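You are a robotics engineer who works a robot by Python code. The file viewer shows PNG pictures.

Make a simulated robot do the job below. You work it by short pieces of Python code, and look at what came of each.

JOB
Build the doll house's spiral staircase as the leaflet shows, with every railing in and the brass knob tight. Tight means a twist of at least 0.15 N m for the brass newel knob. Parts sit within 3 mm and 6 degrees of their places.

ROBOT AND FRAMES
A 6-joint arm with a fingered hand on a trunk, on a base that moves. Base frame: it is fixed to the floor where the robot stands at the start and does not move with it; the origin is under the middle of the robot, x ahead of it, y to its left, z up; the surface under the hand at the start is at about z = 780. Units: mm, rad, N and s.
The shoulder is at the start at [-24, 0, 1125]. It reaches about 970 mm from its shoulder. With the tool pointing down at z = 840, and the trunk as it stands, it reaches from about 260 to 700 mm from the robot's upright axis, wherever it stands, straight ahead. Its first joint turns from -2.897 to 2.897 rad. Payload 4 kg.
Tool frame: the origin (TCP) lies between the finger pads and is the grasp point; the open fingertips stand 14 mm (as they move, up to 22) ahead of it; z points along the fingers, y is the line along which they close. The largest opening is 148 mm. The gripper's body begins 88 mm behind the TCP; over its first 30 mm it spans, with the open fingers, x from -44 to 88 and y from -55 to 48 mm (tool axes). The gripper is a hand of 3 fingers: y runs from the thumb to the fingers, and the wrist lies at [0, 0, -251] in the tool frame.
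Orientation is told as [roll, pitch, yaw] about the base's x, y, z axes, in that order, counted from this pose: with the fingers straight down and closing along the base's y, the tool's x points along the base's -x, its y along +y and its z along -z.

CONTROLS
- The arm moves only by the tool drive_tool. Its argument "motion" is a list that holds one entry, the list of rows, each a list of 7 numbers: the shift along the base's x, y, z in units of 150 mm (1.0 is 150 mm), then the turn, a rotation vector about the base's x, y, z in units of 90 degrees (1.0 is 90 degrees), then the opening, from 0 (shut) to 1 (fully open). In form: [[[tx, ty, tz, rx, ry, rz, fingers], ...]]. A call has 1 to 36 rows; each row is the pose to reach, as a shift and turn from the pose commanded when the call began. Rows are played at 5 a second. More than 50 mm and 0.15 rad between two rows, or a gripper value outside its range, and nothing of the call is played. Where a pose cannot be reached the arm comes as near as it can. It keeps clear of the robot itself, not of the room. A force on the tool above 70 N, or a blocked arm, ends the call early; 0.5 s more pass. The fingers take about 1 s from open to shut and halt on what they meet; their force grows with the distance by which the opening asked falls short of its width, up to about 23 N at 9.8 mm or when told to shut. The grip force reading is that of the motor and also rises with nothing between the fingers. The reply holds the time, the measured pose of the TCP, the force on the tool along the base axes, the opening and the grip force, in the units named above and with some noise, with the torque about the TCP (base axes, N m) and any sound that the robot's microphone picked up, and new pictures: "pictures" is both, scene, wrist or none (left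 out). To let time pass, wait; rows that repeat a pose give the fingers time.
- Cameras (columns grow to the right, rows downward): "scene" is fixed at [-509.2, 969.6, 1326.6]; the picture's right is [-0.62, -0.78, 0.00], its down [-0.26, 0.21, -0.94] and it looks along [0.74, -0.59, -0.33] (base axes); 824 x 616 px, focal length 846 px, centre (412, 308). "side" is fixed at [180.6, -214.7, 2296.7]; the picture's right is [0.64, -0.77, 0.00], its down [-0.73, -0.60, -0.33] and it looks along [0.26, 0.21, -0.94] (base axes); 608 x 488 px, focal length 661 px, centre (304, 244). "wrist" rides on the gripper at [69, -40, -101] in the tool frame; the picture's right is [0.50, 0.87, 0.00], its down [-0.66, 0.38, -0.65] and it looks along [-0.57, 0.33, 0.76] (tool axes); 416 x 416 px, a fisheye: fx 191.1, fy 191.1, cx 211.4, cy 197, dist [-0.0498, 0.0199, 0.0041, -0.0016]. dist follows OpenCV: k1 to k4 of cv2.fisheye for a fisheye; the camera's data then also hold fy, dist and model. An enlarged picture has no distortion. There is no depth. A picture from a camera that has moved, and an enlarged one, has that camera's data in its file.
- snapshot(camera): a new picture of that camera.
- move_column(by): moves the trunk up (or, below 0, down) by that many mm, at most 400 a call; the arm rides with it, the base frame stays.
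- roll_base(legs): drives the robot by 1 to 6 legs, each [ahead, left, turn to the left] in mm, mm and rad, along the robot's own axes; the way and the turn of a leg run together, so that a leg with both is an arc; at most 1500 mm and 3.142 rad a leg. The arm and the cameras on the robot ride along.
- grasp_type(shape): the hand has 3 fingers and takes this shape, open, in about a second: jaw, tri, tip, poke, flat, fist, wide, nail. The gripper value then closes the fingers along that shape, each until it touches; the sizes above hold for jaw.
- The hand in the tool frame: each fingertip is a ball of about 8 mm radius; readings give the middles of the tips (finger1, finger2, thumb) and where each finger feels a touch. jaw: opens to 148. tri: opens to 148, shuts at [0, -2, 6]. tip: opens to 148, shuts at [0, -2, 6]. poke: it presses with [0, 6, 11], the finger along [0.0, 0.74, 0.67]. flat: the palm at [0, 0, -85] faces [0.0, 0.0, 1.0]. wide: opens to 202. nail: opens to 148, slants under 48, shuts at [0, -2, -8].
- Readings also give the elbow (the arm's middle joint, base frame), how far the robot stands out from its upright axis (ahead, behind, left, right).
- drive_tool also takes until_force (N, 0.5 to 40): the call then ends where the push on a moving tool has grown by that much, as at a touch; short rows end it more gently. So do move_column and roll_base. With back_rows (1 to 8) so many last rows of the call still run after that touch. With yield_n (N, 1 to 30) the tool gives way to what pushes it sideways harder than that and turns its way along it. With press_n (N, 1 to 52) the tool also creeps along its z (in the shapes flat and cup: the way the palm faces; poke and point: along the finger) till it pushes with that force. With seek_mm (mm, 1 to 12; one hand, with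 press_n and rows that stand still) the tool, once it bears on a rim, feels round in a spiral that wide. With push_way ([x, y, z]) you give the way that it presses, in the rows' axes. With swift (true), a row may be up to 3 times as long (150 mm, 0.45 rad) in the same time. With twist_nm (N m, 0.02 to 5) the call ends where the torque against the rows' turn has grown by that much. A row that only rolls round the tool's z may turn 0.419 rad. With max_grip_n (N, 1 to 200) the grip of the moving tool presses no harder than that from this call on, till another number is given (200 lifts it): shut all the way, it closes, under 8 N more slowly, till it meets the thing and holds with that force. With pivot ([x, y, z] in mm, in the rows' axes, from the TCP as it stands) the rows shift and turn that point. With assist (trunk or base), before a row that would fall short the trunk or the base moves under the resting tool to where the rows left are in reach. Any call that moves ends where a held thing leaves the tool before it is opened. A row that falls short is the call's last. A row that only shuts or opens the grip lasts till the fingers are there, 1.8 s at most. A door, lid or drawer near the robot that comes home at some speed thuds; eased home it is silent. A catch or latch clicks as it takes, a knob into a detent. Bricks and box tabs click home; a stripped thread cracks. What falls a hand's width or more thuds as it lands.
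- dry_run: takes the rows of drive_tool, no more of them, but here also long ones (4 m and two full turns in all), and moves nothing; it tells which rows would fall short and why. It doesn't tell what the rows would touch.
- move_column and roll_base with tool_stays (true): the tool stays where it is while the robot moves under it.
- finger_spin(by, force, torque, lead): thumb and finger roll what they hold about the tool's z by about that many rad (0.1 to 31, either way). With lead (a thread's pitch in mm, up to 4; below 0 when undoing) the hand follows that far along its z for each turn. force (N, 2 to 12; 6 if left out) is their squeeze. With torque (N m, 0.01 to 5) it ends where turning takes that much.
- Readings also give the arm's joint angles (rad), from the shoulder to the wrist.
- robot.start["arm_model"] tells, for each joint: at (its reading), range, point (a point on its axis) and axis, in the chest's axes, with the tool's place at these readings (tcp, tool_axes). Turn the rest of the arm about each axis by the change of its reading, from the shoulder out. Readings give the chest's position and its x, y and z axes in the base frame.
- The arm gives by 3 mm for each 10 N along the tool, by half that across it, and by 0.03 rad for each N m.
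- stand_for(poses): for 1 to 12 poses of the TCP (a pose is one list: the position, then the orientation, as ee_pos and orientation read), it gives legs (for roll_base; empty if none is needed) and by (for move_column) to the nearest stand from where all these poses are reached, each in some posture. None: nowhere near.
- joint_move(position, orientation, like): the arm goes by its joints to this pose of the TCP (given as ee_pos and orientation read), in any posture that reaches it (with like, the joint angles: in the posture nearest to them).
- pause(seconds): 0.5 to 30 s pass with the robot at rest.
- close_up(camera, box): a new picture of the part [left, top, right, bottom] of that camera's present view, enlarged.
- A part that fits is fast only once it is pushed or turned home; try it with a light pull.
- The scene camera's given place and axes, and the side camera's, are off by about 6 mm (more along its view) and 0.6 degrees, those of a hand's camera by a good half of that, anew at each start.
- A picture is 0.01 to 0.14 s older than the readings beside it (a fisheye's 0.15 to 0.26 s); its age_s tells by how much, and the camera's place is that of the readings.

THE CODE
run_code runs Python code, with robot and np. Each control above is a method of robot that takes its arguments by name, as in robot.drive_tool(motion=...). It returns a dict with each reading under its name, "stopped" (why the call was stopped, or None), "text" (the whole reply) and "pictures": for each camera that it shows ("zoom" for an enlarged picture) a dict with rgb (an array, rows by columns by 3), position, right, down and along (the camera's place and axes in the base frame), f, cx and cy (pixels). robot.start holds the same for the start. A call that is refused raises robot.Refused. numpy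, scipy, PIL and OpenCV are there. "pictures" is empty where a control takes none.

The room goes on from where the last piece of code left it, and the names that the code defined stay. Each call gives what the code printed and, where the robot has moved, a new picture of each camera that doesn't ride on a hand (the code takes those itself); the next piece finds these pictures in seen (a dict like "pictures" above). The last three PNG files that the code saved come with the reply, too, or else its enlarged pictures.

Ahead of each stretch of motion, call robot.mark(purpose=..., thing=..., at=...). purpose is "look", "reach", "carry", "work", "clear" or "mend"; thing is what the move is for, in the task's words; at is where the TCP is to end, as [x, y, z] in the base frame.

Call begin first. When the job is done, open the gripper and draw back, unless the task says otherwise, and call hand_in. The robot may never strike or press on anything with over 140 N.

Request:
begin()

```text
The code runs in /workdir/runs/start0.
t: 0.0
ee_pos: [331.3, 97.5, 1046.7]
orientation: [0.0, 0.001, 0.0]
force: [-0.5, 0.2, 0.1]
torque: [0.01, 0.01, 0.02]
grip_width: 147.8
gripper_force: 0.1
shape: jaw
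fingertips: [[71.4, 41.4, 6.1], [-71.4, 40.7, 5.9], [0.3, -82.3, 6.6]]
joint angles: [-0.286, -0.01, 0.0, 2.159, -0.049, 0.867, -1.255]
elbow: [58.5, 10.8, 1494.8]
trunk travel left (down, up): [-275.0, 42.0]
robot x, y, heading: [-3.5, 1.8, -0.004]
stands out: [414.0, 278.0, 336.0, 260.0]
chest position: [-53.9, 0.3, 1129.4]
chest axes: [[0.9912, 0.0, -0.1322], [0.0, 1.0, 0.0], [0.1322, 0.0, 0.9912]]
at 0 s; pictures: scene, side
```

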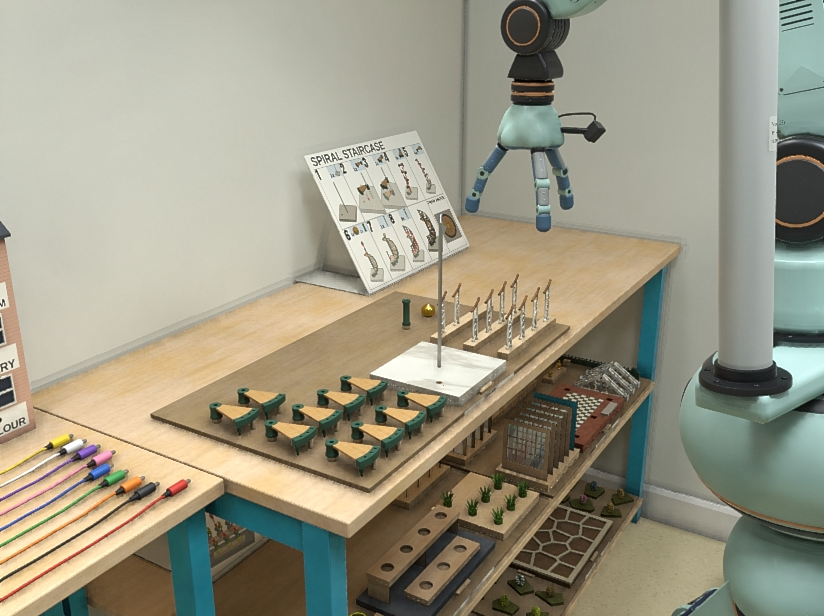

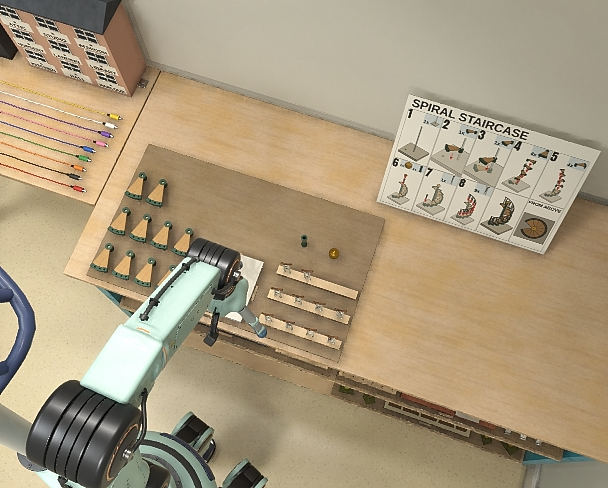

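```python
from PIL import Image
import cv2
print(robot.start.keys())
print(robot.start['arm_model'])
def save(p,name,scale=1):
    im=Image.fromarray(p['rgb'])
    if scale!=1: im=im.resize((int(im.width*scale),int(im.height*scale)),Image.LANCZOS)
    im.save(name)
def zoom(cam,box,name=None):
    r=robot.close_up(camera=cam,box=list(box))
    p=r['pictures']['zoom']
    if name: save(p,name)
    return p
z1=zoom('side',[370,85,605,260],'a.png')
print({k:(v if k!='rgb' else v.shape) for k,v in z1.items()})
z2=zoom('scene',[295,120,480,300],'b.png')
print({k:(v if k!='rgb' else v.shape) for k,v in z2.items()})
```

```text
dict_keys(['stopped', 'text', 't', 'ee_pos', 'orientation', 'force', 'torque', 'grip_width', 'gripper_force', 'shape', 'fingertips', 'joint angles', 'elbow', 'trunk travel left (down, up)', 'robot x, y, heading', 'stands out', 'chest position', 'chest axes', 'pictures', 'arm_model'])
{'at': [-0.28623, -0.01117, 0.0, 2.1595, -0.04904, 0.86656, -1.25507], 'range': [[-2.86234, 2.86234], [-1.46608, 2.05949], [0.0, 0.0], [0.03491, 2.56563], [-2.86234, 2.86234], [-2.00713, 2.00713], [-3.00197, 3.00197]], 'point': [[30.0, 0.0, -167.5], [30.0, 0.0, 0.0], [28.8, -0.4, 112.3], [62.4, 9.6, 374.8], [171.2, 41.6, 346.3], [360.1, 97.2, 218.0], [369.4, 97.2, 148.6]], 'axis': [[0.0, 0.0, -1.0], [-0.2824, 0.9593, 0.0], [0.0, 0.0, 0.0], [-0.2824, 0.9593, 0.0], [0.8038, 0.2366, -0.5459], [-0.3077, 0.9506, -0.0411], [0.1323, 0.0, -0.9912]], 'slides': [False, False, False, False, False, False, False], 'tcp': [393.3, 97.2, -30.5], 'tool_axes': [[-0.9912, 0.0001, -0.1323], [0.0001, 1.0, 0.0], [0.1323, 0.0, -0.9912]]}
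{'position': array([ 180.6, -214.7, 2296.7]), 'right': array([ 0.635 , -0.7725,  0.    ]), 'down': array([-0.7283, -0.5986, -0.3335]), 'along': array([ 0.2577,  0.2118, -0.9427]), 'f': 1709.4, 'cx': -170.8, 'cy': 429.0, 'age_s': 0.082, 'rgb': (488, 608, 3)}
{'position': array([-509.2,  969.6, 1326.6]), 'right': array([-0.6209, -0.7839,  0.    ]), 'down': array([-0.2602,  0.2061, -0.9433]), 'along': array([ 0.7395, -0.5857, -0.3319]), 'f': 2896.0, 'cx': 495.8, 'cy': 643.4, 'age_s': 0.094, 'rgb': (616, 824, 3)}
at 0 s; pictures: a.png, b.png
```

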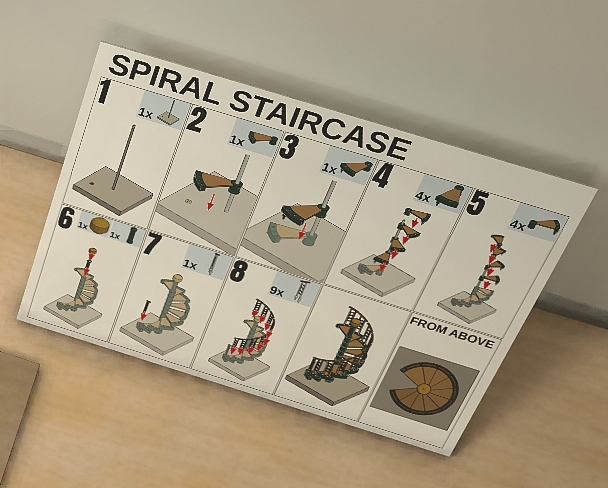

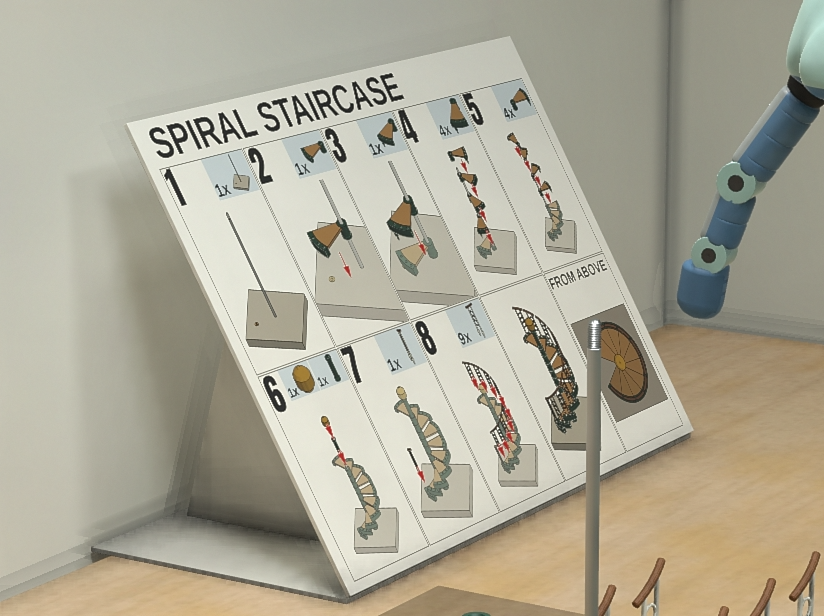

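```python
def tile(ims,cols,name):
    w=max(i.shape[1] for i in ims);h=max(i.shape[0] for i in ims)
    rows=(len(ims)+cols-1)//cols
    T=np.zeros((rows*h,cols*w,3),np.uint8)
    for k,i in enumerate(ims):
        T[(k//cols)*h:(k//cols)*h+i.shape[0],(k%cols)*w:(k%cols)*w+i.shape[1]]=i
    Image.fromarray(T).save(name)
ims=[zoom('side',b)['rgb'] for b in [[392,108,472,172],[445,122,525,186],[505,135,595,207],[380,155,460,219],[435,172,515,236],[495,185,575,249]]]
tile(ims[:2]+ims[3:5],2,'a.png')
tile([ims[2],ims[5]],2,'b.png')
ims2=[zoom('scene',b)['rgb'] for b in [[310,150,400,217],[350,140,440,207],[335,215,425,282],[385,195,475,262]]]
tile(ims2,2,'c.png')
```

```text
at 0 s; pictures: a.png, b.png, c.png
```

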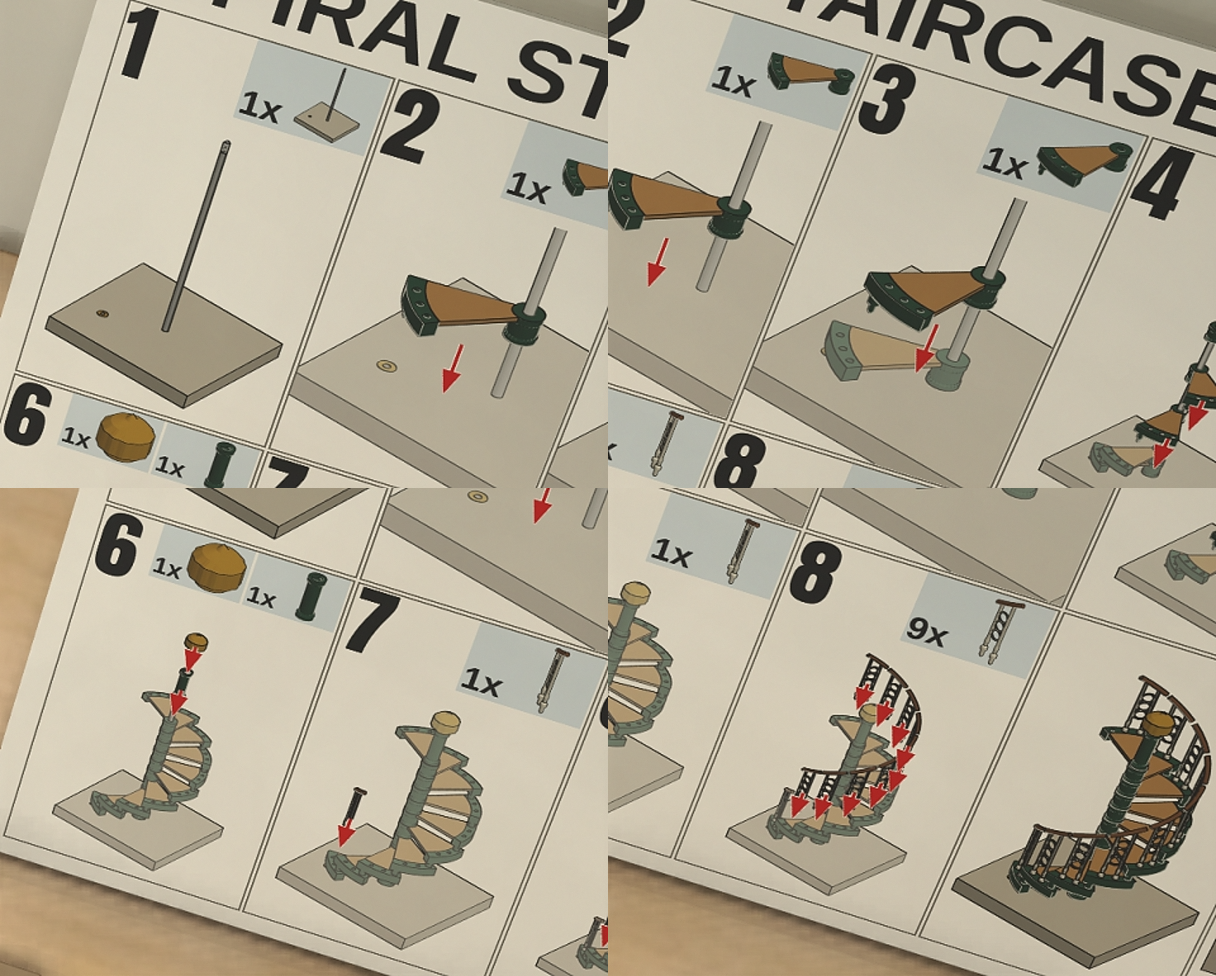

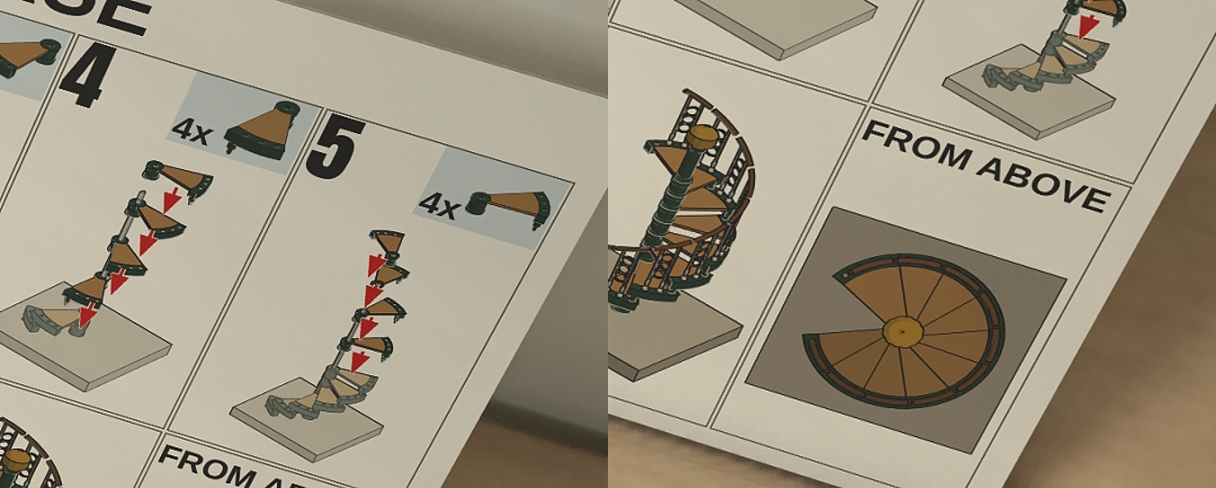

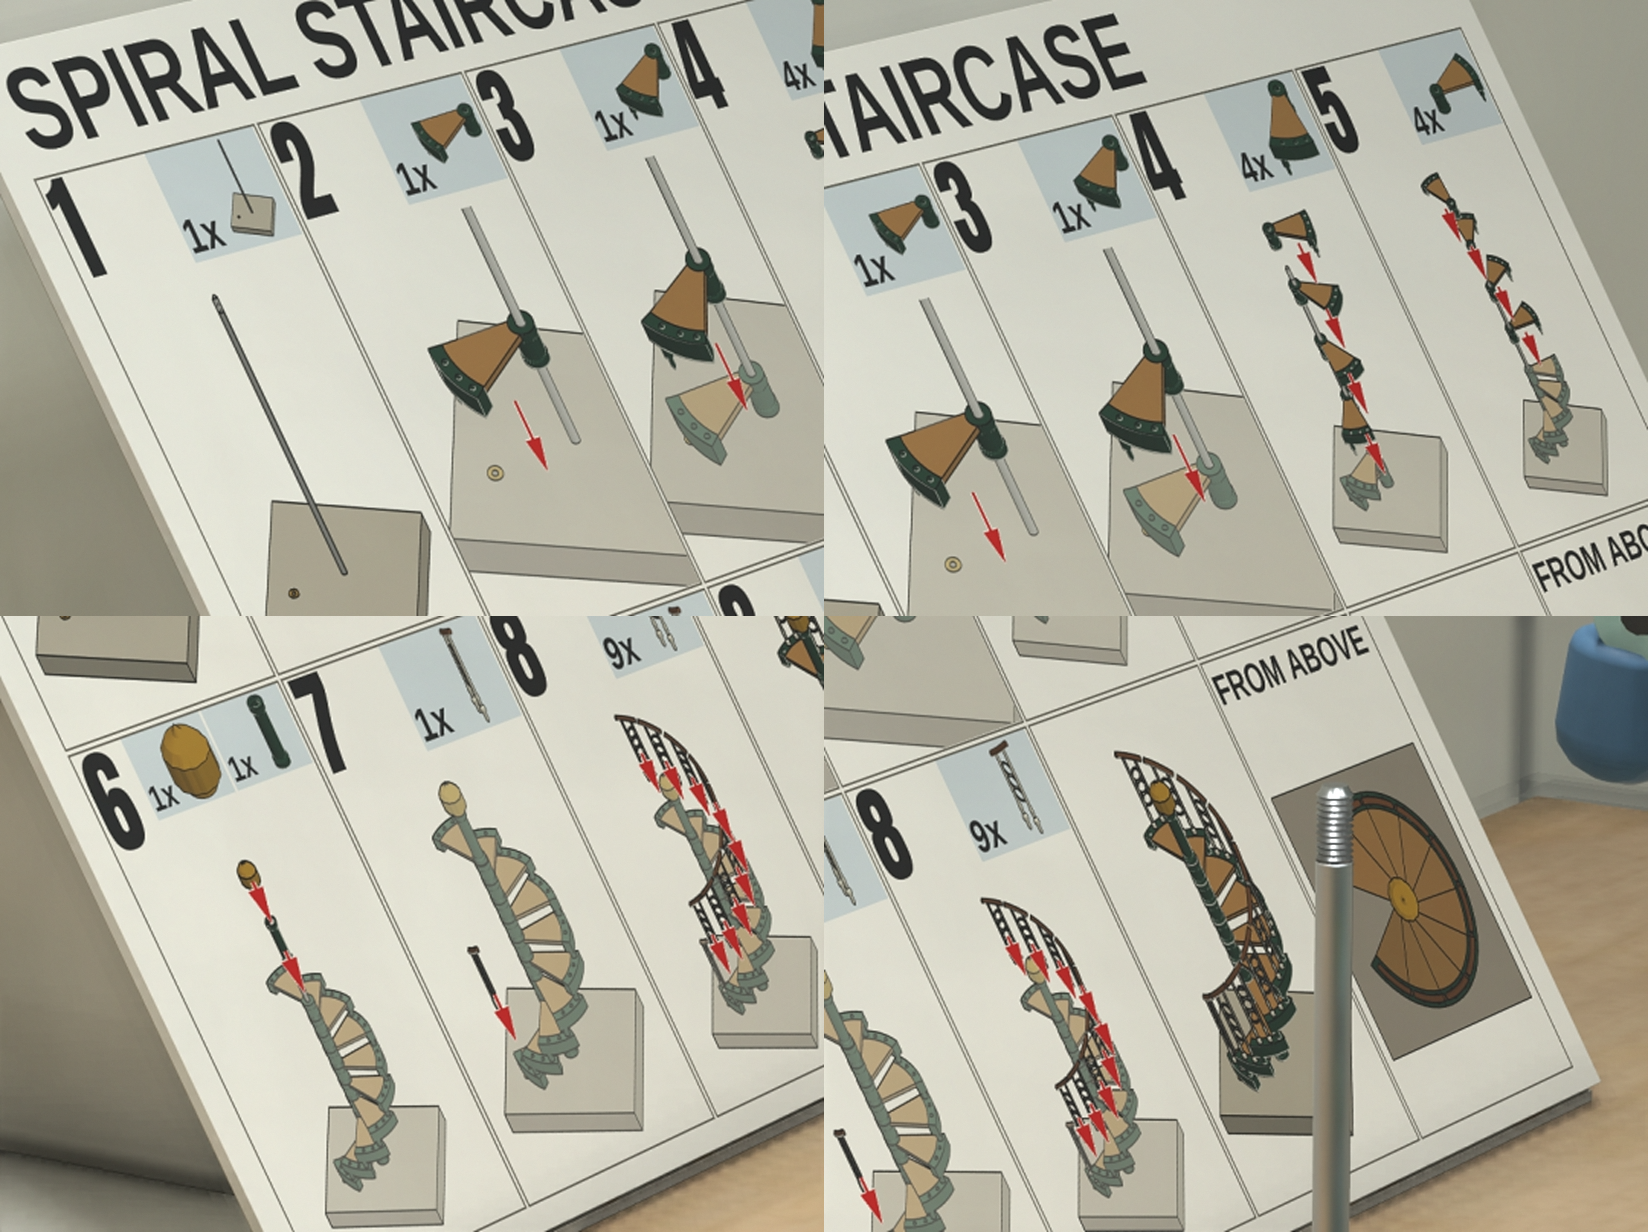

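```python
ims=[zoom('scene',b)['rgb'] for b in [[200,360,340,465],[310,360,460,480],[365,280,515,410],[430,265,570,370]]]
tile(ims,2,'a.png')
ims=[zoom('side',b)['rgb'] for b in [[80,165,210,295],[245,225,370,365]]]
tile(ims,2,'b.png')
w=robot.snapshot(camera='wrist')['pictures']['wrist']
print({k:(v if k!='rgb' else v.shape) for k,v in w.items()})
save(w,'c.png',2.5)
```

```text
{'position': array([ 262.4,   57.8, 1149.4]), 'right': array([-0.5001,  0.866 ,  0.0016]), 'down': array([0.6558, 0.3775, 0.6539]), 'along': array([ 0.5656,  0.3281, -0.7566]), 'f': 191.1, 'cx': 211.4, 'cy': 197.0, 'fy': 191.1, 'dist': array([-0.0498,  0.0199,  0.0041, -0.0016]), 'model': 'fisheye', 'age_s': 0.217, 'rgb': (416, 416, 3)}
at 0 s; pictures: a.png, b.png, c.png
```

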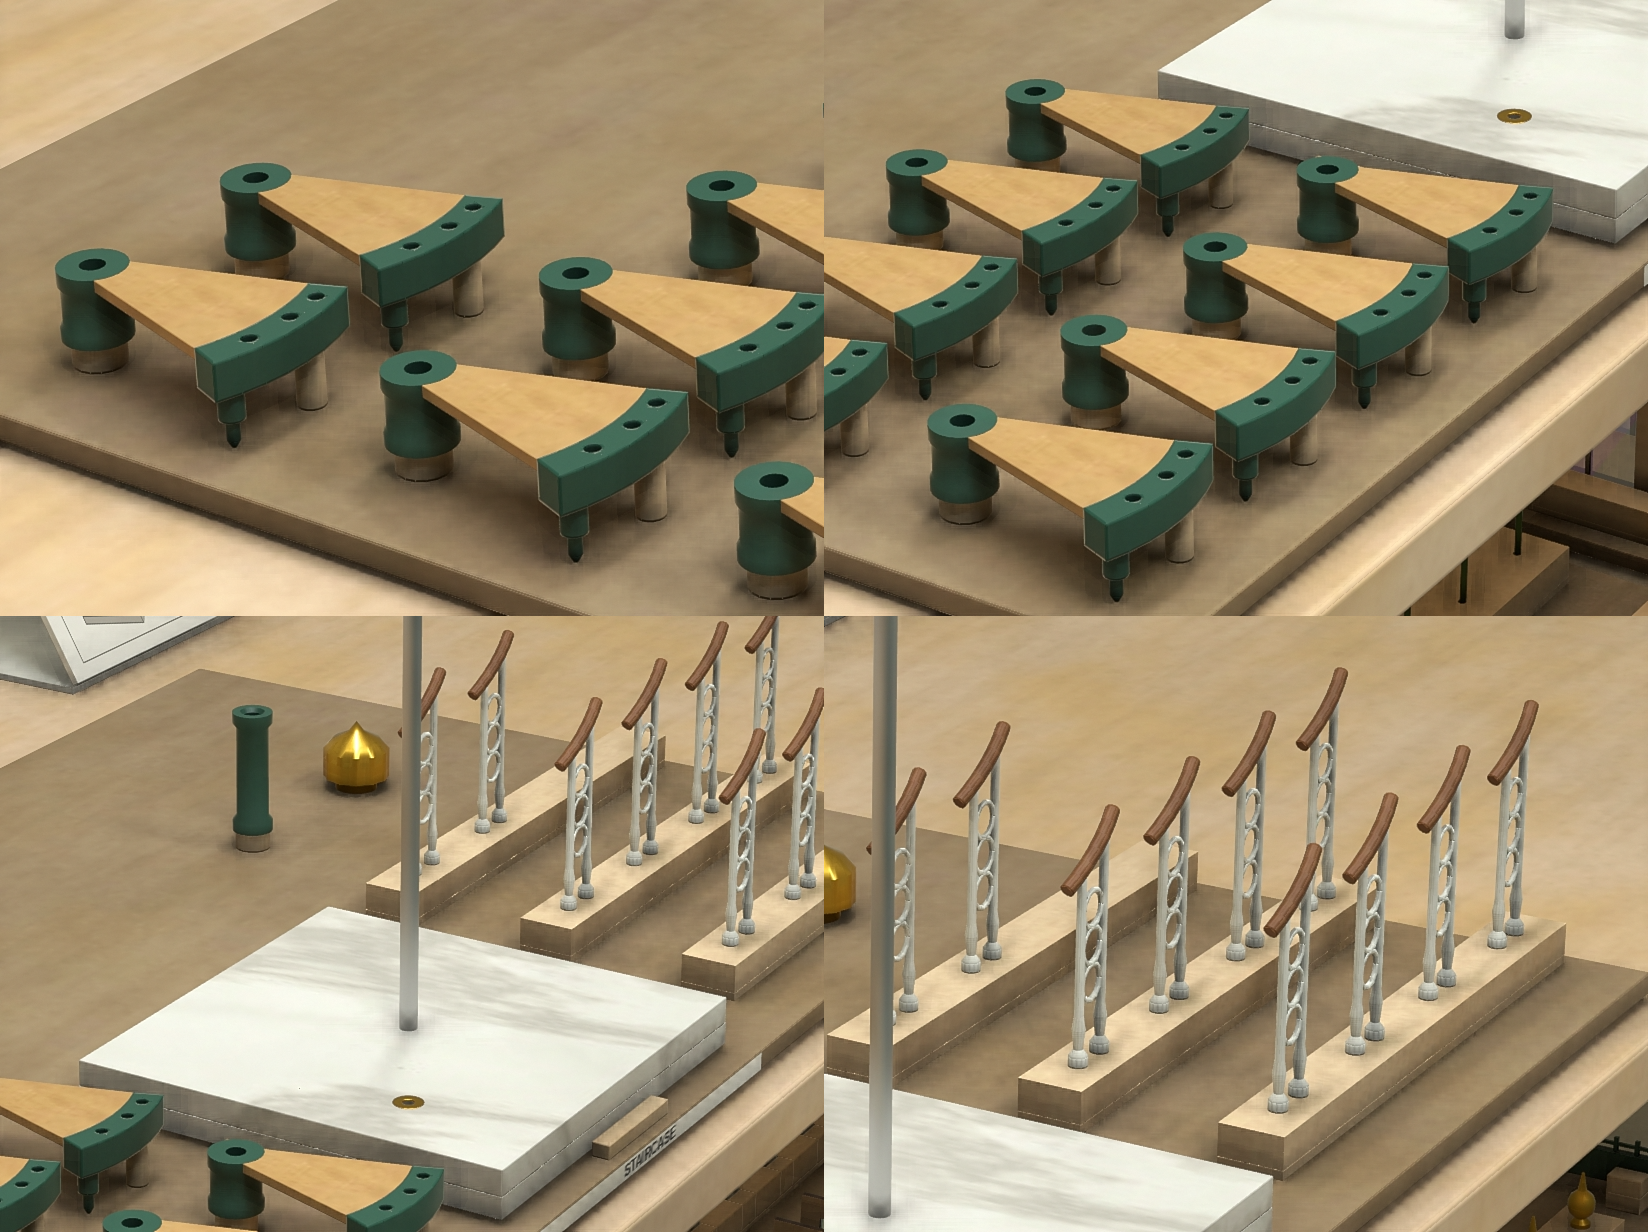

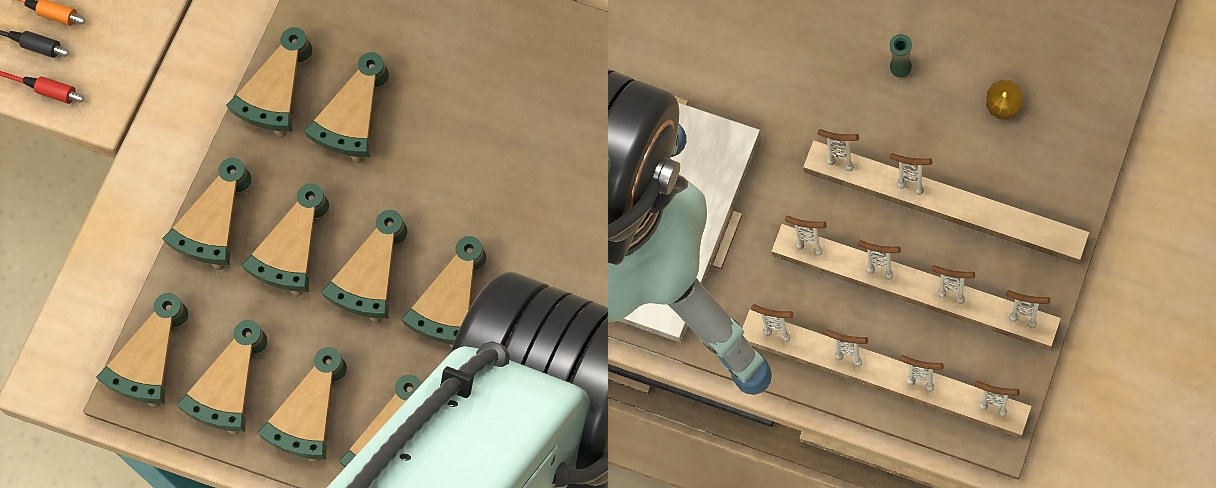

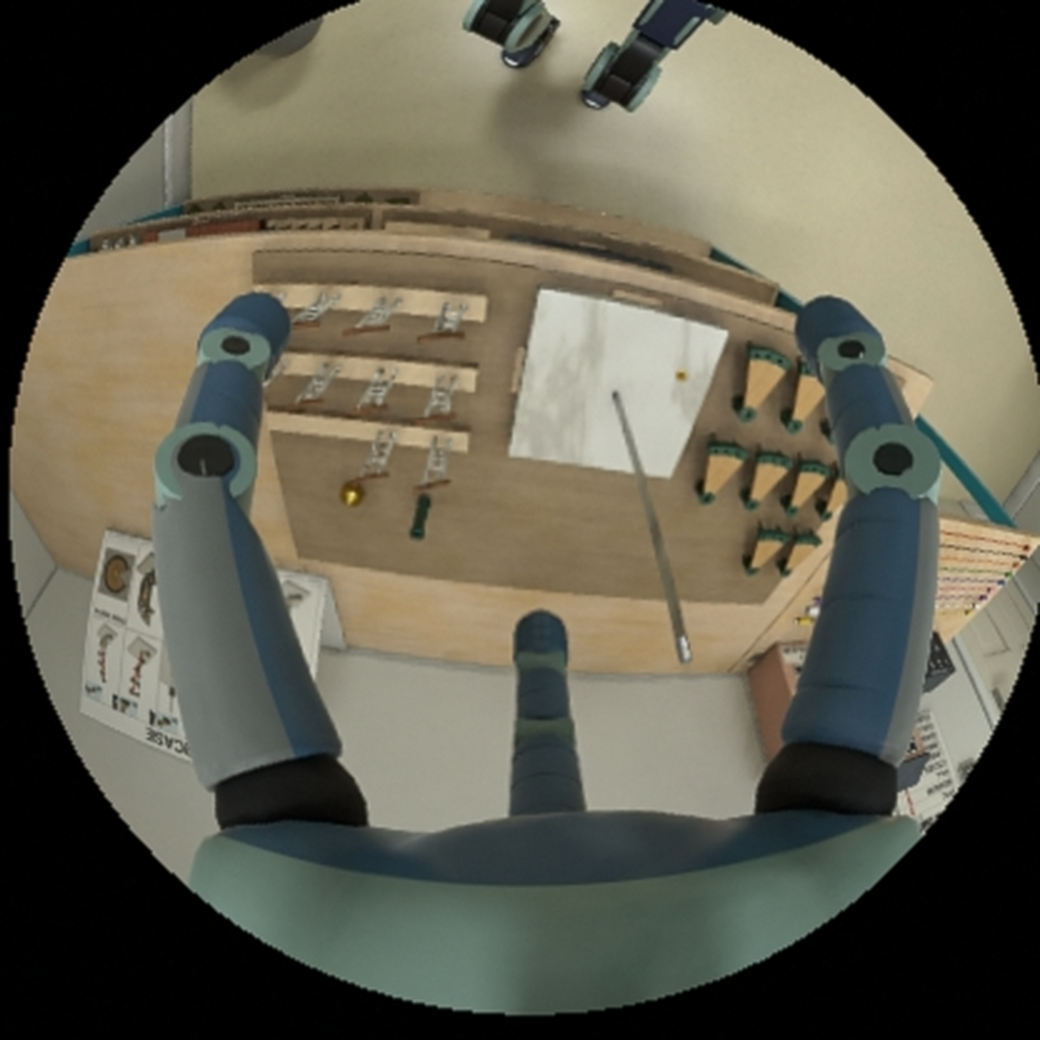

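```python
import pickle, time
from scipy.spatial.transform import Rotation as Rot
from scipy.optimize import least_squares
def mosaic(cam,box,s=6):
    # stitched picture at s times
    W,H={'scene':(824,616),'side':(608,488)}[cam]
    l,t,r,b=box
    out=np.zeros((int((b-t)*s),int((r-l)*s),3),np.uint8)
    base=robot.start['pictures'][cam]
    bw,bh=W/s,H/s
    y=t
    while y<b:
        x=l
        while x<r:
            x0=min(x,W-bw);y0=min(y,H-bh)
            p=zoom(cam,[x0,y0,x0+bw,y0+bh])
            k=p['f']/base['f']
            # out px u -> base px: (u+0.5)/s+l ; use camera data
            cxo=(base['cx']-l)*s; cyo=(base['cy']-t)*s
            a=s/k
            M=np.array([[a,0,cxo-a*p['cx']+ (a-1)*0.5],[0,a,cyo-a*p['cy']+(a-1)*0.5]])
            wv=cv2.warpAffine(p['rgb'],M,(out.shape[1],out.shape[0]),flags=cv2.INTER_LINEAR)
            m=cv2.warpAffine(np.full(p['rgb'].shape[:2],255,np.uint8),M,(out.shape[1],out.shape[0]),flags=cv2.INTER_LINEAR)==255
            out[m]=wv[m]
            x+=bw-2
        y+=bh-2
    d=dict(base); d['rgb']=out; d['f']=base['f']*s; d['cx']=(base['cx']-l)*s; d['cy']=(base['cy']-t)*s; d['cam']=cam
    return d
print({k:(v if k!='rgb' else v.shape) for k,v in robot.start['pictures']['scene'].items()})
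print({k:(v if k!='rgb' else v.shape) for k,v in robot.start['pictures']['side'].items()})
S0=mosaic('scene',[140,190,600,500])
T0=mosaic('side',[70,135,400,375])
print(S0['rgb'].shape,T0['rgb'].shape)
def crop(p,box,name,scale=1,grid=50):
    l,t,r,b=[int(v) for v in box]
    im=p['rgb'][max(t,0):b,max(l,0):r].copy()
    l=max(l,0);t=max(t,0)
    if scale!=1: im=cv2.resize(im,None,fx=scale,fy=scale,interpolation=cv2.INTER_CUBIC)
    if grid:
        for x in range((l//grid+1)*grid,r,grid):
            X=int((x-l)*scale); cv2.line(im,(X,0),(X,8),(255,0,0),1); cv2.putText(im,str(x),(X-15,20),0,0.4,(255,0,0),1)
        for y in range((t//grid+1)*grid,b,grid):
            Y=int((y-t)*scale); cv2.line(im,(0,Y),(8,Y),(255,0,0),1); cv2.putText(im,str(y),(10,Y+4),0,0.4,(255,0,0),1)
    if name: Image.fromarray(im).save(name)
    return im
crop(S0,[350,1000,1900,1860],'a.png',1,100)
crop(T0,[0,100,900,1050],'b.png',1,100)
crop(T0,[900,500,1900,1440],'c.png',1,100)
```

```text
{'position': array([-509.2,  969.6, 1326.6]), 'right': array([-0.6209, -0.7839,  0.    ]), 'down': array([-0.2602,  0.2061, -0.9433]), 'along': array([ 0.7395, -0.5857, -0.3319]), 'f': 846.2, 'cx': 412.0, 'cy': 308.0, 'age_s': 0.094, 'rgb': (616, 824, 3)}
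{'position': array([ 180.6, -214.7, 2296.7]), 'right': array([ 0.635 , -0.7725,  0.    ]), 'down': array([-0.7283, -0.5986, -0.3335]), 'along': array([ 0.2577,  0.2118, -0.9427]), 'f': 660.7, 'cx': 304.0, 'cy': 244.0, 'age_s': 0.082, 'rgb': (488, 608, 3)}
(1860, 2760, 3) (1440, 1980, 3)
at 0 s; pictures: a.png, b.png, c.png
```

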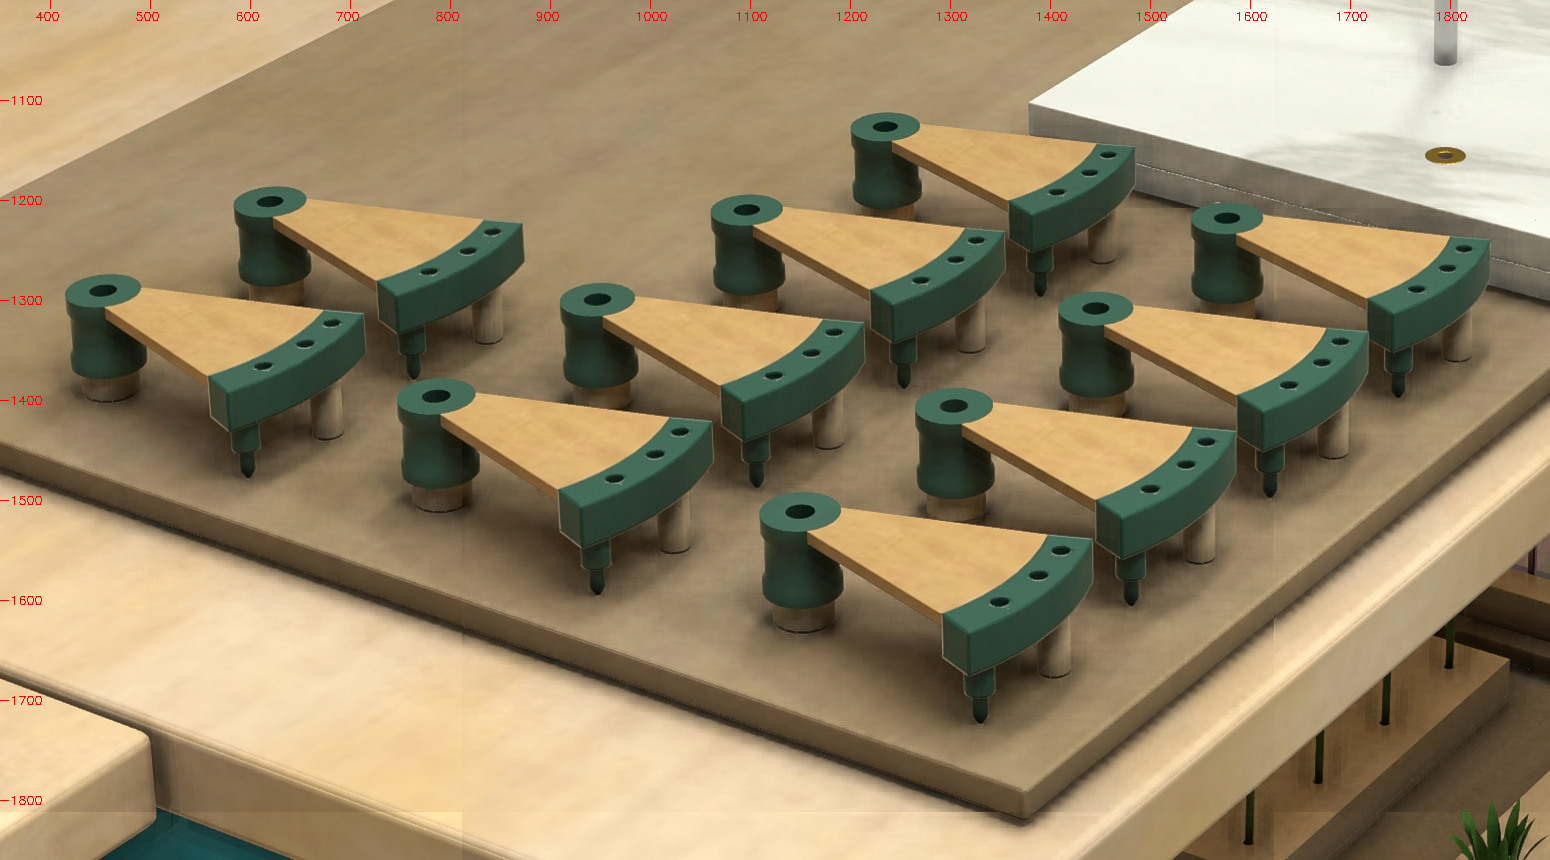

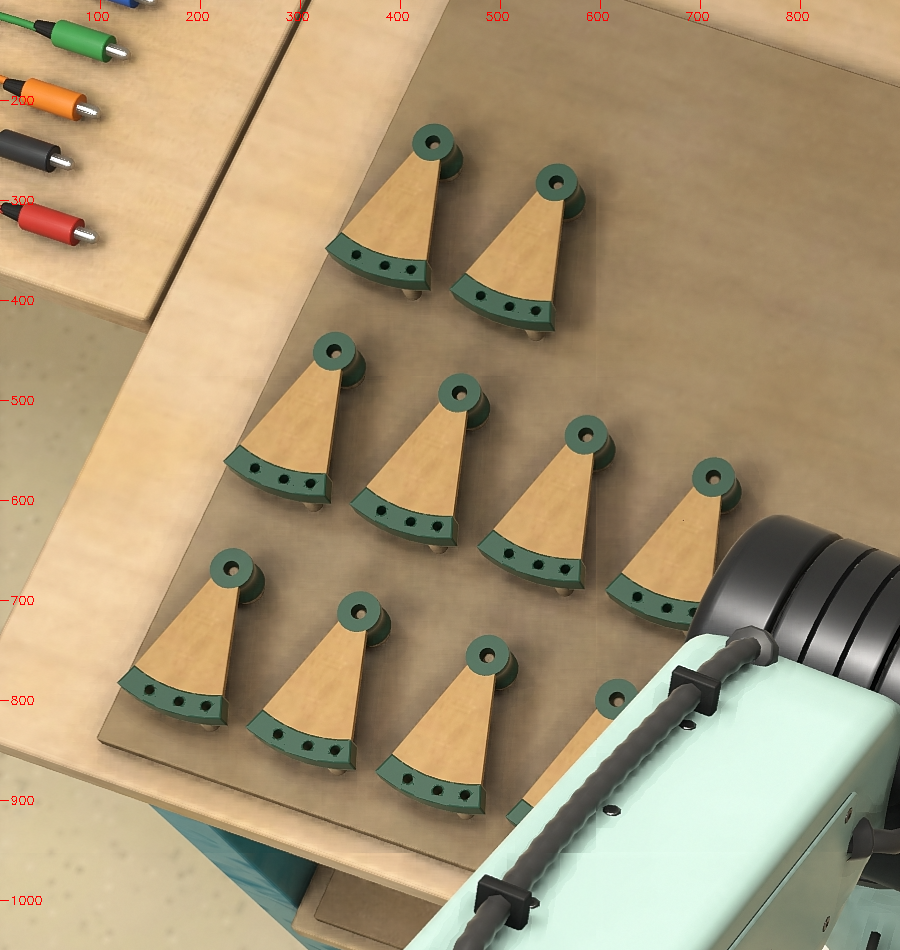

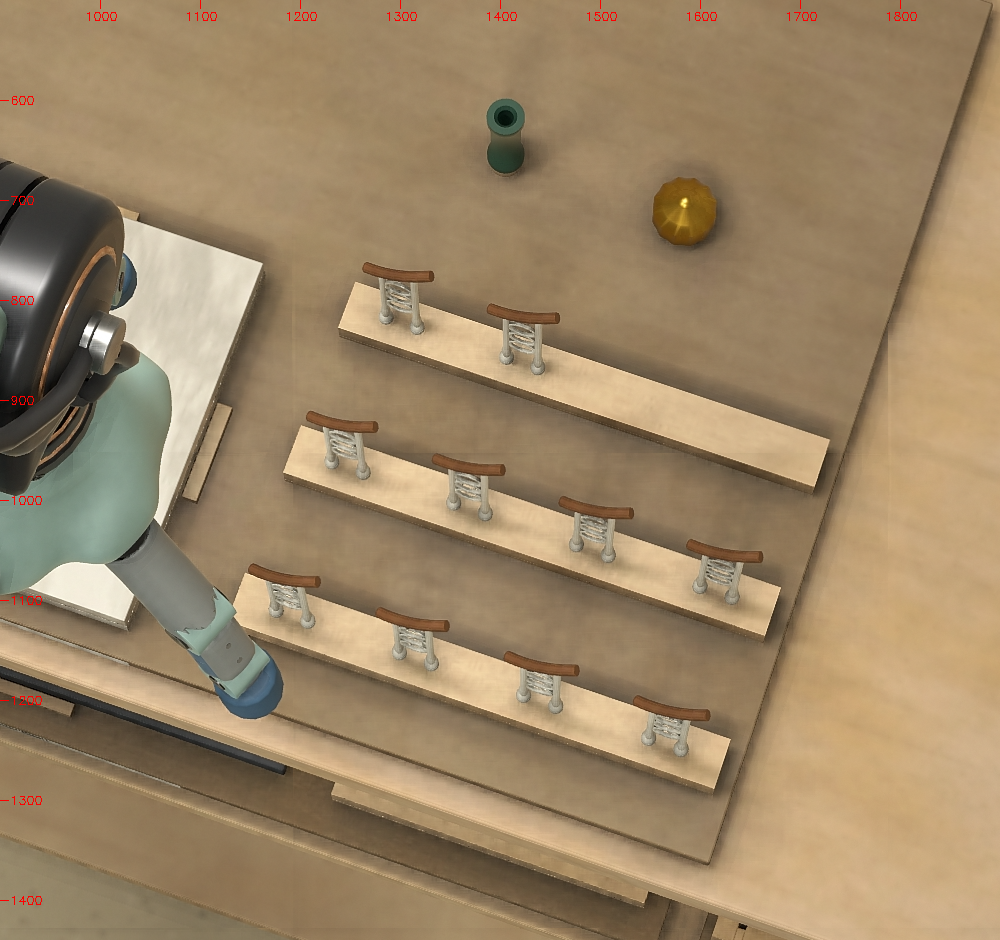

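```python
def blob(p,u,v,rx,ry,dark=True):
    g=p['rgb'].astype(float)
    x0,y0=int(u-rx),int(v-ry)
    P=g[y0:int(v+ry)+1,x0:int(u+rx)+1]
    G=P[...,1]
    bg=np.median(np.r_[G[0],G[-1],G[:,0],G[:,-1]])
    lo=np.percentile(G,4)
    m=(G<(bg+lo)/2).astype(np.uint8)
    n,lab,st,ce=cv2.connectedComponentsWithStats(m)
    k=min(range(1,n),key=lambda i:np.hypot(ce[i][0]+x0-u,ce[i][1]+y0-v)-0.3*np.sqrt(st[i][4]))
    hull=cv2.convexHull(np.argwhere(lab==k)[:,::-1].astype(np.int32))
    M=cv2.moments(hull)
    return np.array([M['m10']/M['m00']+x0+.5,M['m01']/M['m00']+y0+.5]),st[k][2:4]
# scene: hub, h1 (nearest the pin), h2, h3
sc={0:[(454,1290),(614,1366),(655,1344),(681,1323)],1:[(620,1201),(779,1271),(818,1251),(842,1232)],
2:[(786,1396),(964,1478),(1005,1454),(1030,1431)],3:[(947,1299),(1124,1375),(1161,1352),(1184,1331)],4:[(1097,1209),(1271,1280),(1306,1259),(1326,1240)],5:[(1235,1126),(1407,1191),(1440,1172),(1458,1154)],
6:[(1150,1511),(1349,1601),(1388,1575),(1411,1550)],7:[(1304,1405),(1500,1488),(1536,1464),(1556,1441)],8:[(1446,1308),(1639,1384),(1672,1362),(1690,1341)],9:[(1577,1218),(1767,1288),(1797,1268),(1814,1248)]}
sd={0:[(433,242),(356,355),(385,365),(411,369)],1:[(556,282),(481,395),(509,406),(536,410)],
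2:[(334,451),(255,568),(284,579),(310,583)],3:[(459,492),(381,610),(410,621),(437,626)],4:[(586,534),(509,653),(538,664),(565,669)],5:[(713,577),(637,696),(667,708),None],
6:[(231,668),(149,790),(179,801),(206,806)],7:[(359,711),(278,834),(307,846),(335,850)],8:[(487,755),(408,878),(438,890),(465,895)],9:[(617,799),None,None,None]}
scp={};sdp={}
for k in sc:
    scp[k]=[blob(S0,u,v,*((20,10) if j==0 else (13,7)))[0] for j,(u,v) in enumerate(sc[k])]
    sdp[k]=[None if q is None else blob(T0,q[0],q[1],*((12,12) if j==0 else (8,8)))[0] for j,q in enumerate(sd[k])]
def camR(p): return np.array([p['right'],p['down'],p['along']])
def ray(p,uv):
    x=(uv[0]-p['cx'])/p['f']; y=(uv[1]-p['cy'])/p.get('fy',p['f'])
    if p.get('model')=='fisheye':
        td=np.hypot(x,y); th=td;k=p['dist']
        for _ in range(20): th=td/(1+k[0]*th**2+k[1]*th**4+k[2]*th**6+k[3]*th**8)
        d=np.array([np.sin(th)*x/td,np.sin(th)*y/td,np.cos(th)])
    else: d=np.array([x,y,1.])
    d=camR(p).T@d
    return np.array(p['position'],float),d/np.linalg.norm(d)
def proj(p,X):
    X=np.asarray(X,float)
    c=(X-p['position'])@camR(p).T
    if p.get('model')=='fisheye':
        r=np.hypot(c[...,0],c[...,1]);th=np.arctan2(r,c[...,2]);k=p['dist']
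        td=th*(1+k[0]*th**2+k[1]*th**4+k[2]*th**6+k[3]*th**8)
        return np.stack([p['cx']+p['f']*td*c[...,0]/r,p['cy']+p['fy']*td*c[...,1]/r],-1)
    return np.stack([p['cx']+p['f']*c[...,0]/c[...,2],p['cy']+p['f']*c[...,1]/c[...,2]],-1)
def tri(obs):
    A=np.zeros((3,3));b=np.zeros(3);rs=[ray(p,uv) for p,uv in obs]
    for o,d in rs:
        M=np.eye(3)-np.outer(d,d);A+=M;b+=M@o
    X=np.linalg.solve(A,b)
    return X,[np.linalg.norm(np.cross(X-o,d)) for o,d in rs]
def onz(p,uv,z):
    o,d=ray(p,uv);return o+d*(z-o[2])/d[2]
np.set_printoptions(precision=2,suppress=True,linewidth=160)
for k in sc:
    for j in range(4):
        if sdp[k][j] is not None:
            X,e=tri([(S0,scp[k][j]),(T0,sdp[k][j])]); print(k,j,scp[k][j],sdp[k][j],X,np.round(e,1))
crop(S0,[1300,50,2700,1400],'a.png',1,100)
```

```text
0 0 [ 453.15 1290.8 ] [432.36 241.61] [468.21 535.81 823.7 ] [1.3 1.3]
0 1 [ 613.37 1365.92] [356.4  354.62] [412.53 524.78 823.35] [1.1 1.1]
0 2 [ 655.58 1343.63] [384.87 365.42] [416.4  512.46 823.43] [1.2 1.2]
0 3 [ 681.97 1323.21] [410.96 369.58] [421.78 503.04 823.44] [1.2 1.2]
1 0 [ 620.22 1201.61] [555.93 281.68] [487.1  484.16 823.98] [1.4 1.4]
1 1 [ 779.31 1271.49] [480.72 395.57] [431.36 473.18 823.6 ] [1.2 1.2]
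1 2 [ 818.23 1250.96] [509.44 406.55] [435.22 460.89 823.65] [1.2 1.2]
1 3 [ 842.76 1231.9 ] [535.96 410.58] [440.69 451.37 823.67] [1.3 1.3]
2 0 [ 786.33 1396.38] [333.46 450.49] [376.54 502.36 823.29] [1.3 1.3]
2 1 [ 964.61 1478.72] [254.96 568.09] [320.82 491.33 822.86] [1. 1.]
2 2 [1005.29 1454.16] [283.91 579.34] [324.7  479.01 822.98] [1. 1.]
2 3 [1030.39 1431.81] [310.72 583.48] [330.15 469.48 822.97] [1.1 1.1]
3 0 [ 947.58 1299.52] [459.19 492.5 ] [395.43 450.64 823.48] [1.3 1.3]
3 1 [1123.99 1375.46] [381.24 610.62] [339.63 439.71 823.18] [1.1 1.1]
3 2 [1161.87 1352.69] [410.74 621.68] [343.62 427.33 823.29] [1.2 1.2]
3 3 [1184.38 1332.27] [437.27 626.29] [348.89 417.89 823.29] [1.2 1.2]
4 0 [1096.86 1209.93] [585.24 534.27] [414.2  399.12 823.82] [1.4 1.4]
4 1 [1270.93 1280.25] [508.89 653.5 ] [358.55 388.06 823.4 ] [1.2 1.2]
4 2 [1306.05 1259.5 ] [538.18 664.65] [362.41 375.8  823.52] [1.3 1.3]
4 3 [1326.66 1240.27] [564.99 669.45] [367.68 366.28 823.57] [1.3 1.3]
5 0 [1235.27 1126.86] [713.18 576.36] [433.25 347.43 823.97] [1.6 1.6]
5 1 [1407.04 1192.02] [637.24 696.61] [377.39 336.48 823.7 ] [1.4 1.4]
5 2 [1439.71 1172.88] [666.99 708.07] [381.28 324.16 823.74] [1.4 1.4]
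6 0 [1150.3  1511.64] [230.72 668.  ] [284.78 468.82 822.86] [1.1 1.1]
6 1 [1349.72 1601.94] [149.48 789.74] [229.09 457.85 822.47] [1. 1.]
6 2 [1388.59 1575.24] [178.87 801.39] [232.97 445.54 822.55] [1. 1.]
6 3 [1411.15 1550.45] [206.03 806.  ] [238.35 436.01 822.6 ] [1. 1.]
7 0 [1304.18 1405.97] [358.55 711.34] [303.72 417.11 823.05] [1.2 1.2]
7 1 [1500.21 1488.93] [278.13 834.08] [247.98 406.18 822.71] [1.1 1.1]
7 2 [1536.24 1464.43] [307.6  845.85] [251.79 393.89 822.82] [1.1 1.1]
7 3 [1556.54 1441.77] [335.06 850.17] [257.25 384.38 822.84] [1.2 1.2]
8 0 [1445.74 1308.49] [486.97 755.16] [322.55 365.51 823.3 ] [1.3 1.3]
8 1 [1639.03 1384.99] [407.81 878.8 ] [266.82 354.48 822.96] [1.2 1.2]
8 2 [1672.19 1362.41] [437.6  890.54] [270.69 342.21 823.06] [1.3 1.3]
8 3 [1690.4  1341.41] [465.02 894.97] [276.09 332.75 823.12] [1.3 1.3]
9 0 [1577.25 1218.37] [616.43 798.89] [341.4  313.92 823.57] [1.5 1.5]
at 0 s; pictures: a.png
```

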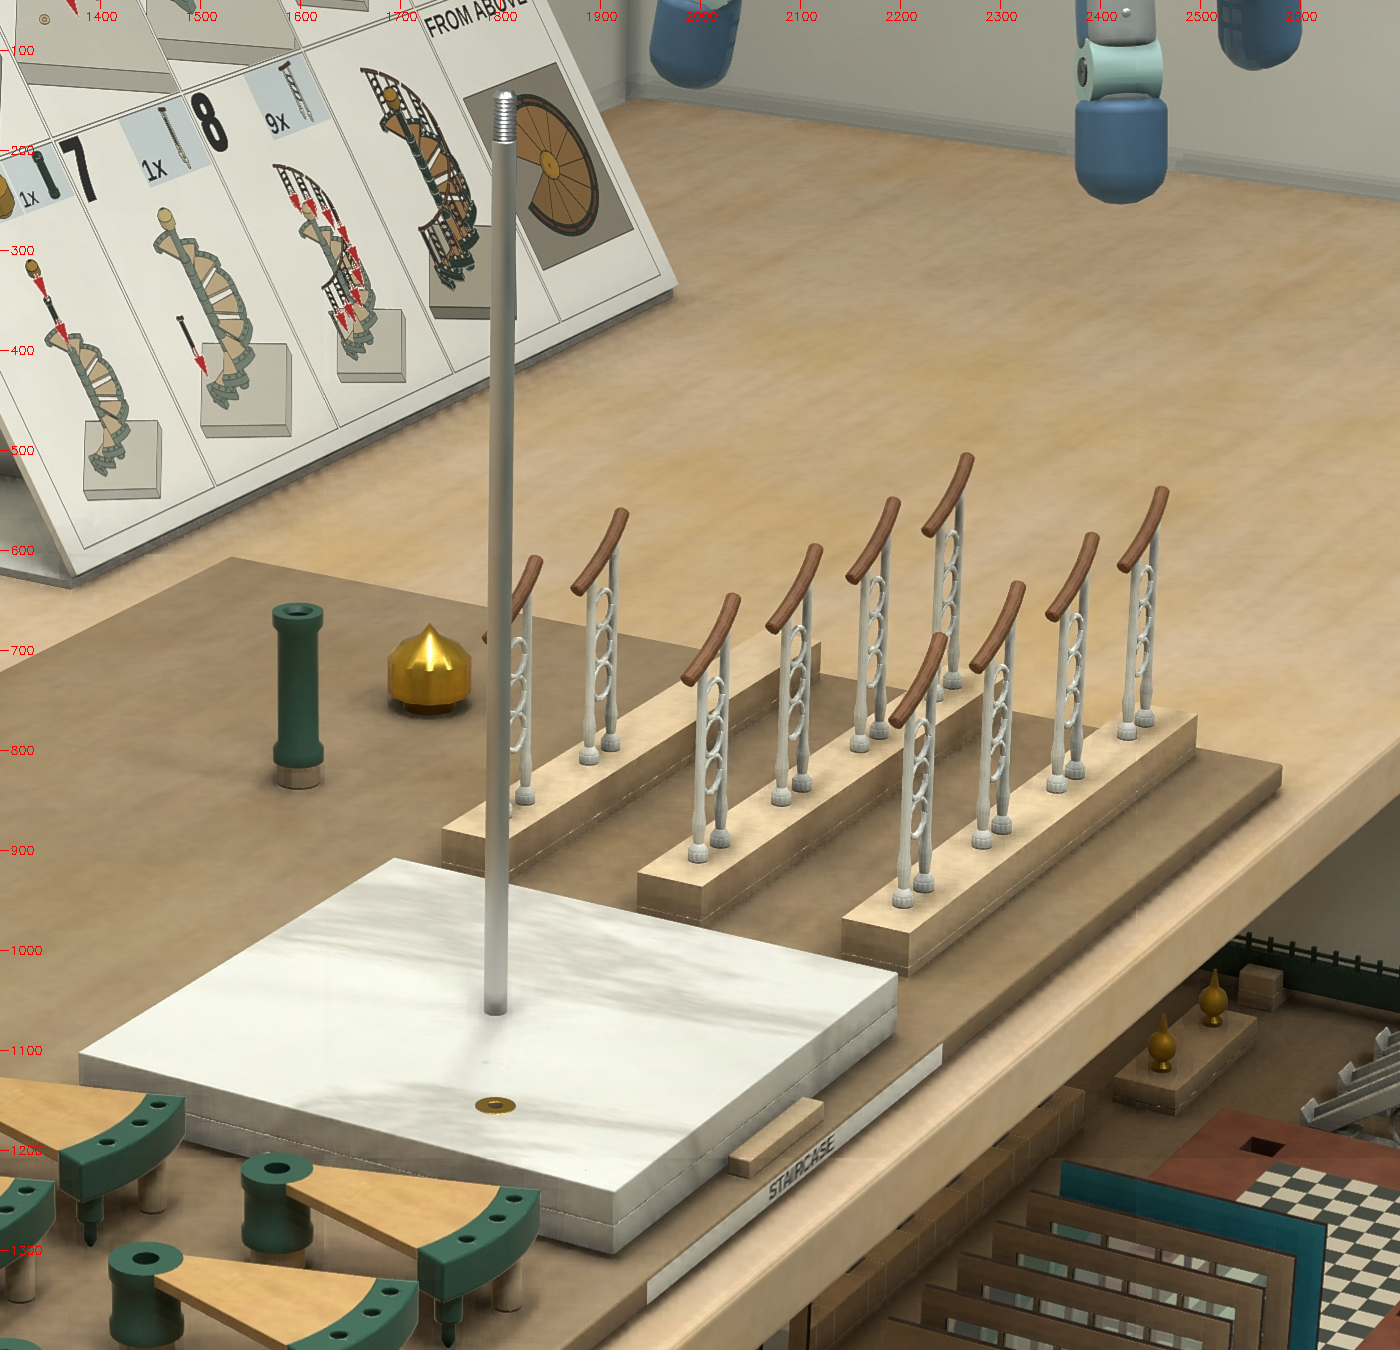

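```python
H0=mosaic('scene',[450,0,630,240],4)
crop(H0,[0,0,720,960],'a.png',1,100)
W0=[zoom('wrist',b) for b in [[200,110,300,210],[270,130,340,200],[270,170,340,240],[240,210,310,280],[130,110,200,180],[125,155,195,225]]]
for w in W0: print({k:(v if k!='rgb' else v.shape) for k,v in w.items()})
tile([w['rgb'] for w in W0],3,'b.png')
```

```text
{'position': array([ 262.4,   57.8, 1149.4]), 'right': array([-0.5 ,  0.87,  0.  ]), 'down': array([0.66, 0.38, 0.65]), 'along': array([ 0.57,  0.33, -0.76]), 'f': 670.3, 'cx': 43.4, 'cy': 365.7, 'age_s': 0.217, 'rgb': (416, 416, 3)}
{'position': array([ 262.4,   57.8, 1149.4]), 'right': array([-0.5 ,  0.87,  0.  ]), 'down': array([0.66, 0.38, 0.65]), 'along': array([ 0.57,  0.33, -0.76]), 'f': 754.3, 'cx': -240.3, 'cy': 371.6, 'age_s': 0.217, 'rgb': (416, 416, 3)}
{'position': array([ 262.4,   57.8, 1149.4]), 'right': array([-0.5 ,  0.87,  0.  ]), 'down': array([0.66, 0.38, 0.65]), 'along': array([ 0.57,  0.33, -0.76]), 'f': 798.9, 'cx': -254.5, 'cy': 165.2, 'age_s': 0.217, 'rgb': (416, 416, 3)}
{'position': array([ 262.4,   57.8, 1149.4]), 'right': array([-0.5 ,  0.87,  0.  ]), 'down': array([0.66, 0.38, 0.65]), 'along': array([ 0.57,  0.33, -0.76]), 'f': 873.1, 'cx': -132.4, 'cy': -53.1, 'age_s': 0.217, 'rgb': (416, 416, 3)}
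{'position': array([ 262.4,   57.8, 1149.4]), 'right': array([-0.5 ,  0.87,  0.  ]), 'down': array([0.66, 0.38, 0.65]), 'along': array([ 0.57,  0.33, -0.76]), 'f': 929.2, 'cx': 468.7, 'cy': 498.6, 'age_s': 0.217, 'rgb': (416, 416, 3)}
{'position': array([ 262.4,   57.8, 1149.4]), 'right': array([-0.5 ,  0.87,  0.  ]), 'down': array([0.66, 0.38, 0.65]), 'along': array([ 0.57,  0.33, -0.76]), 'f': 1001.2, 'cx': 501.7, 'cy': 249.4, 'age_s': 0.217, 'rgb': (416, 416, 3)}
at 0 s; pictures: a.png, b.png
```

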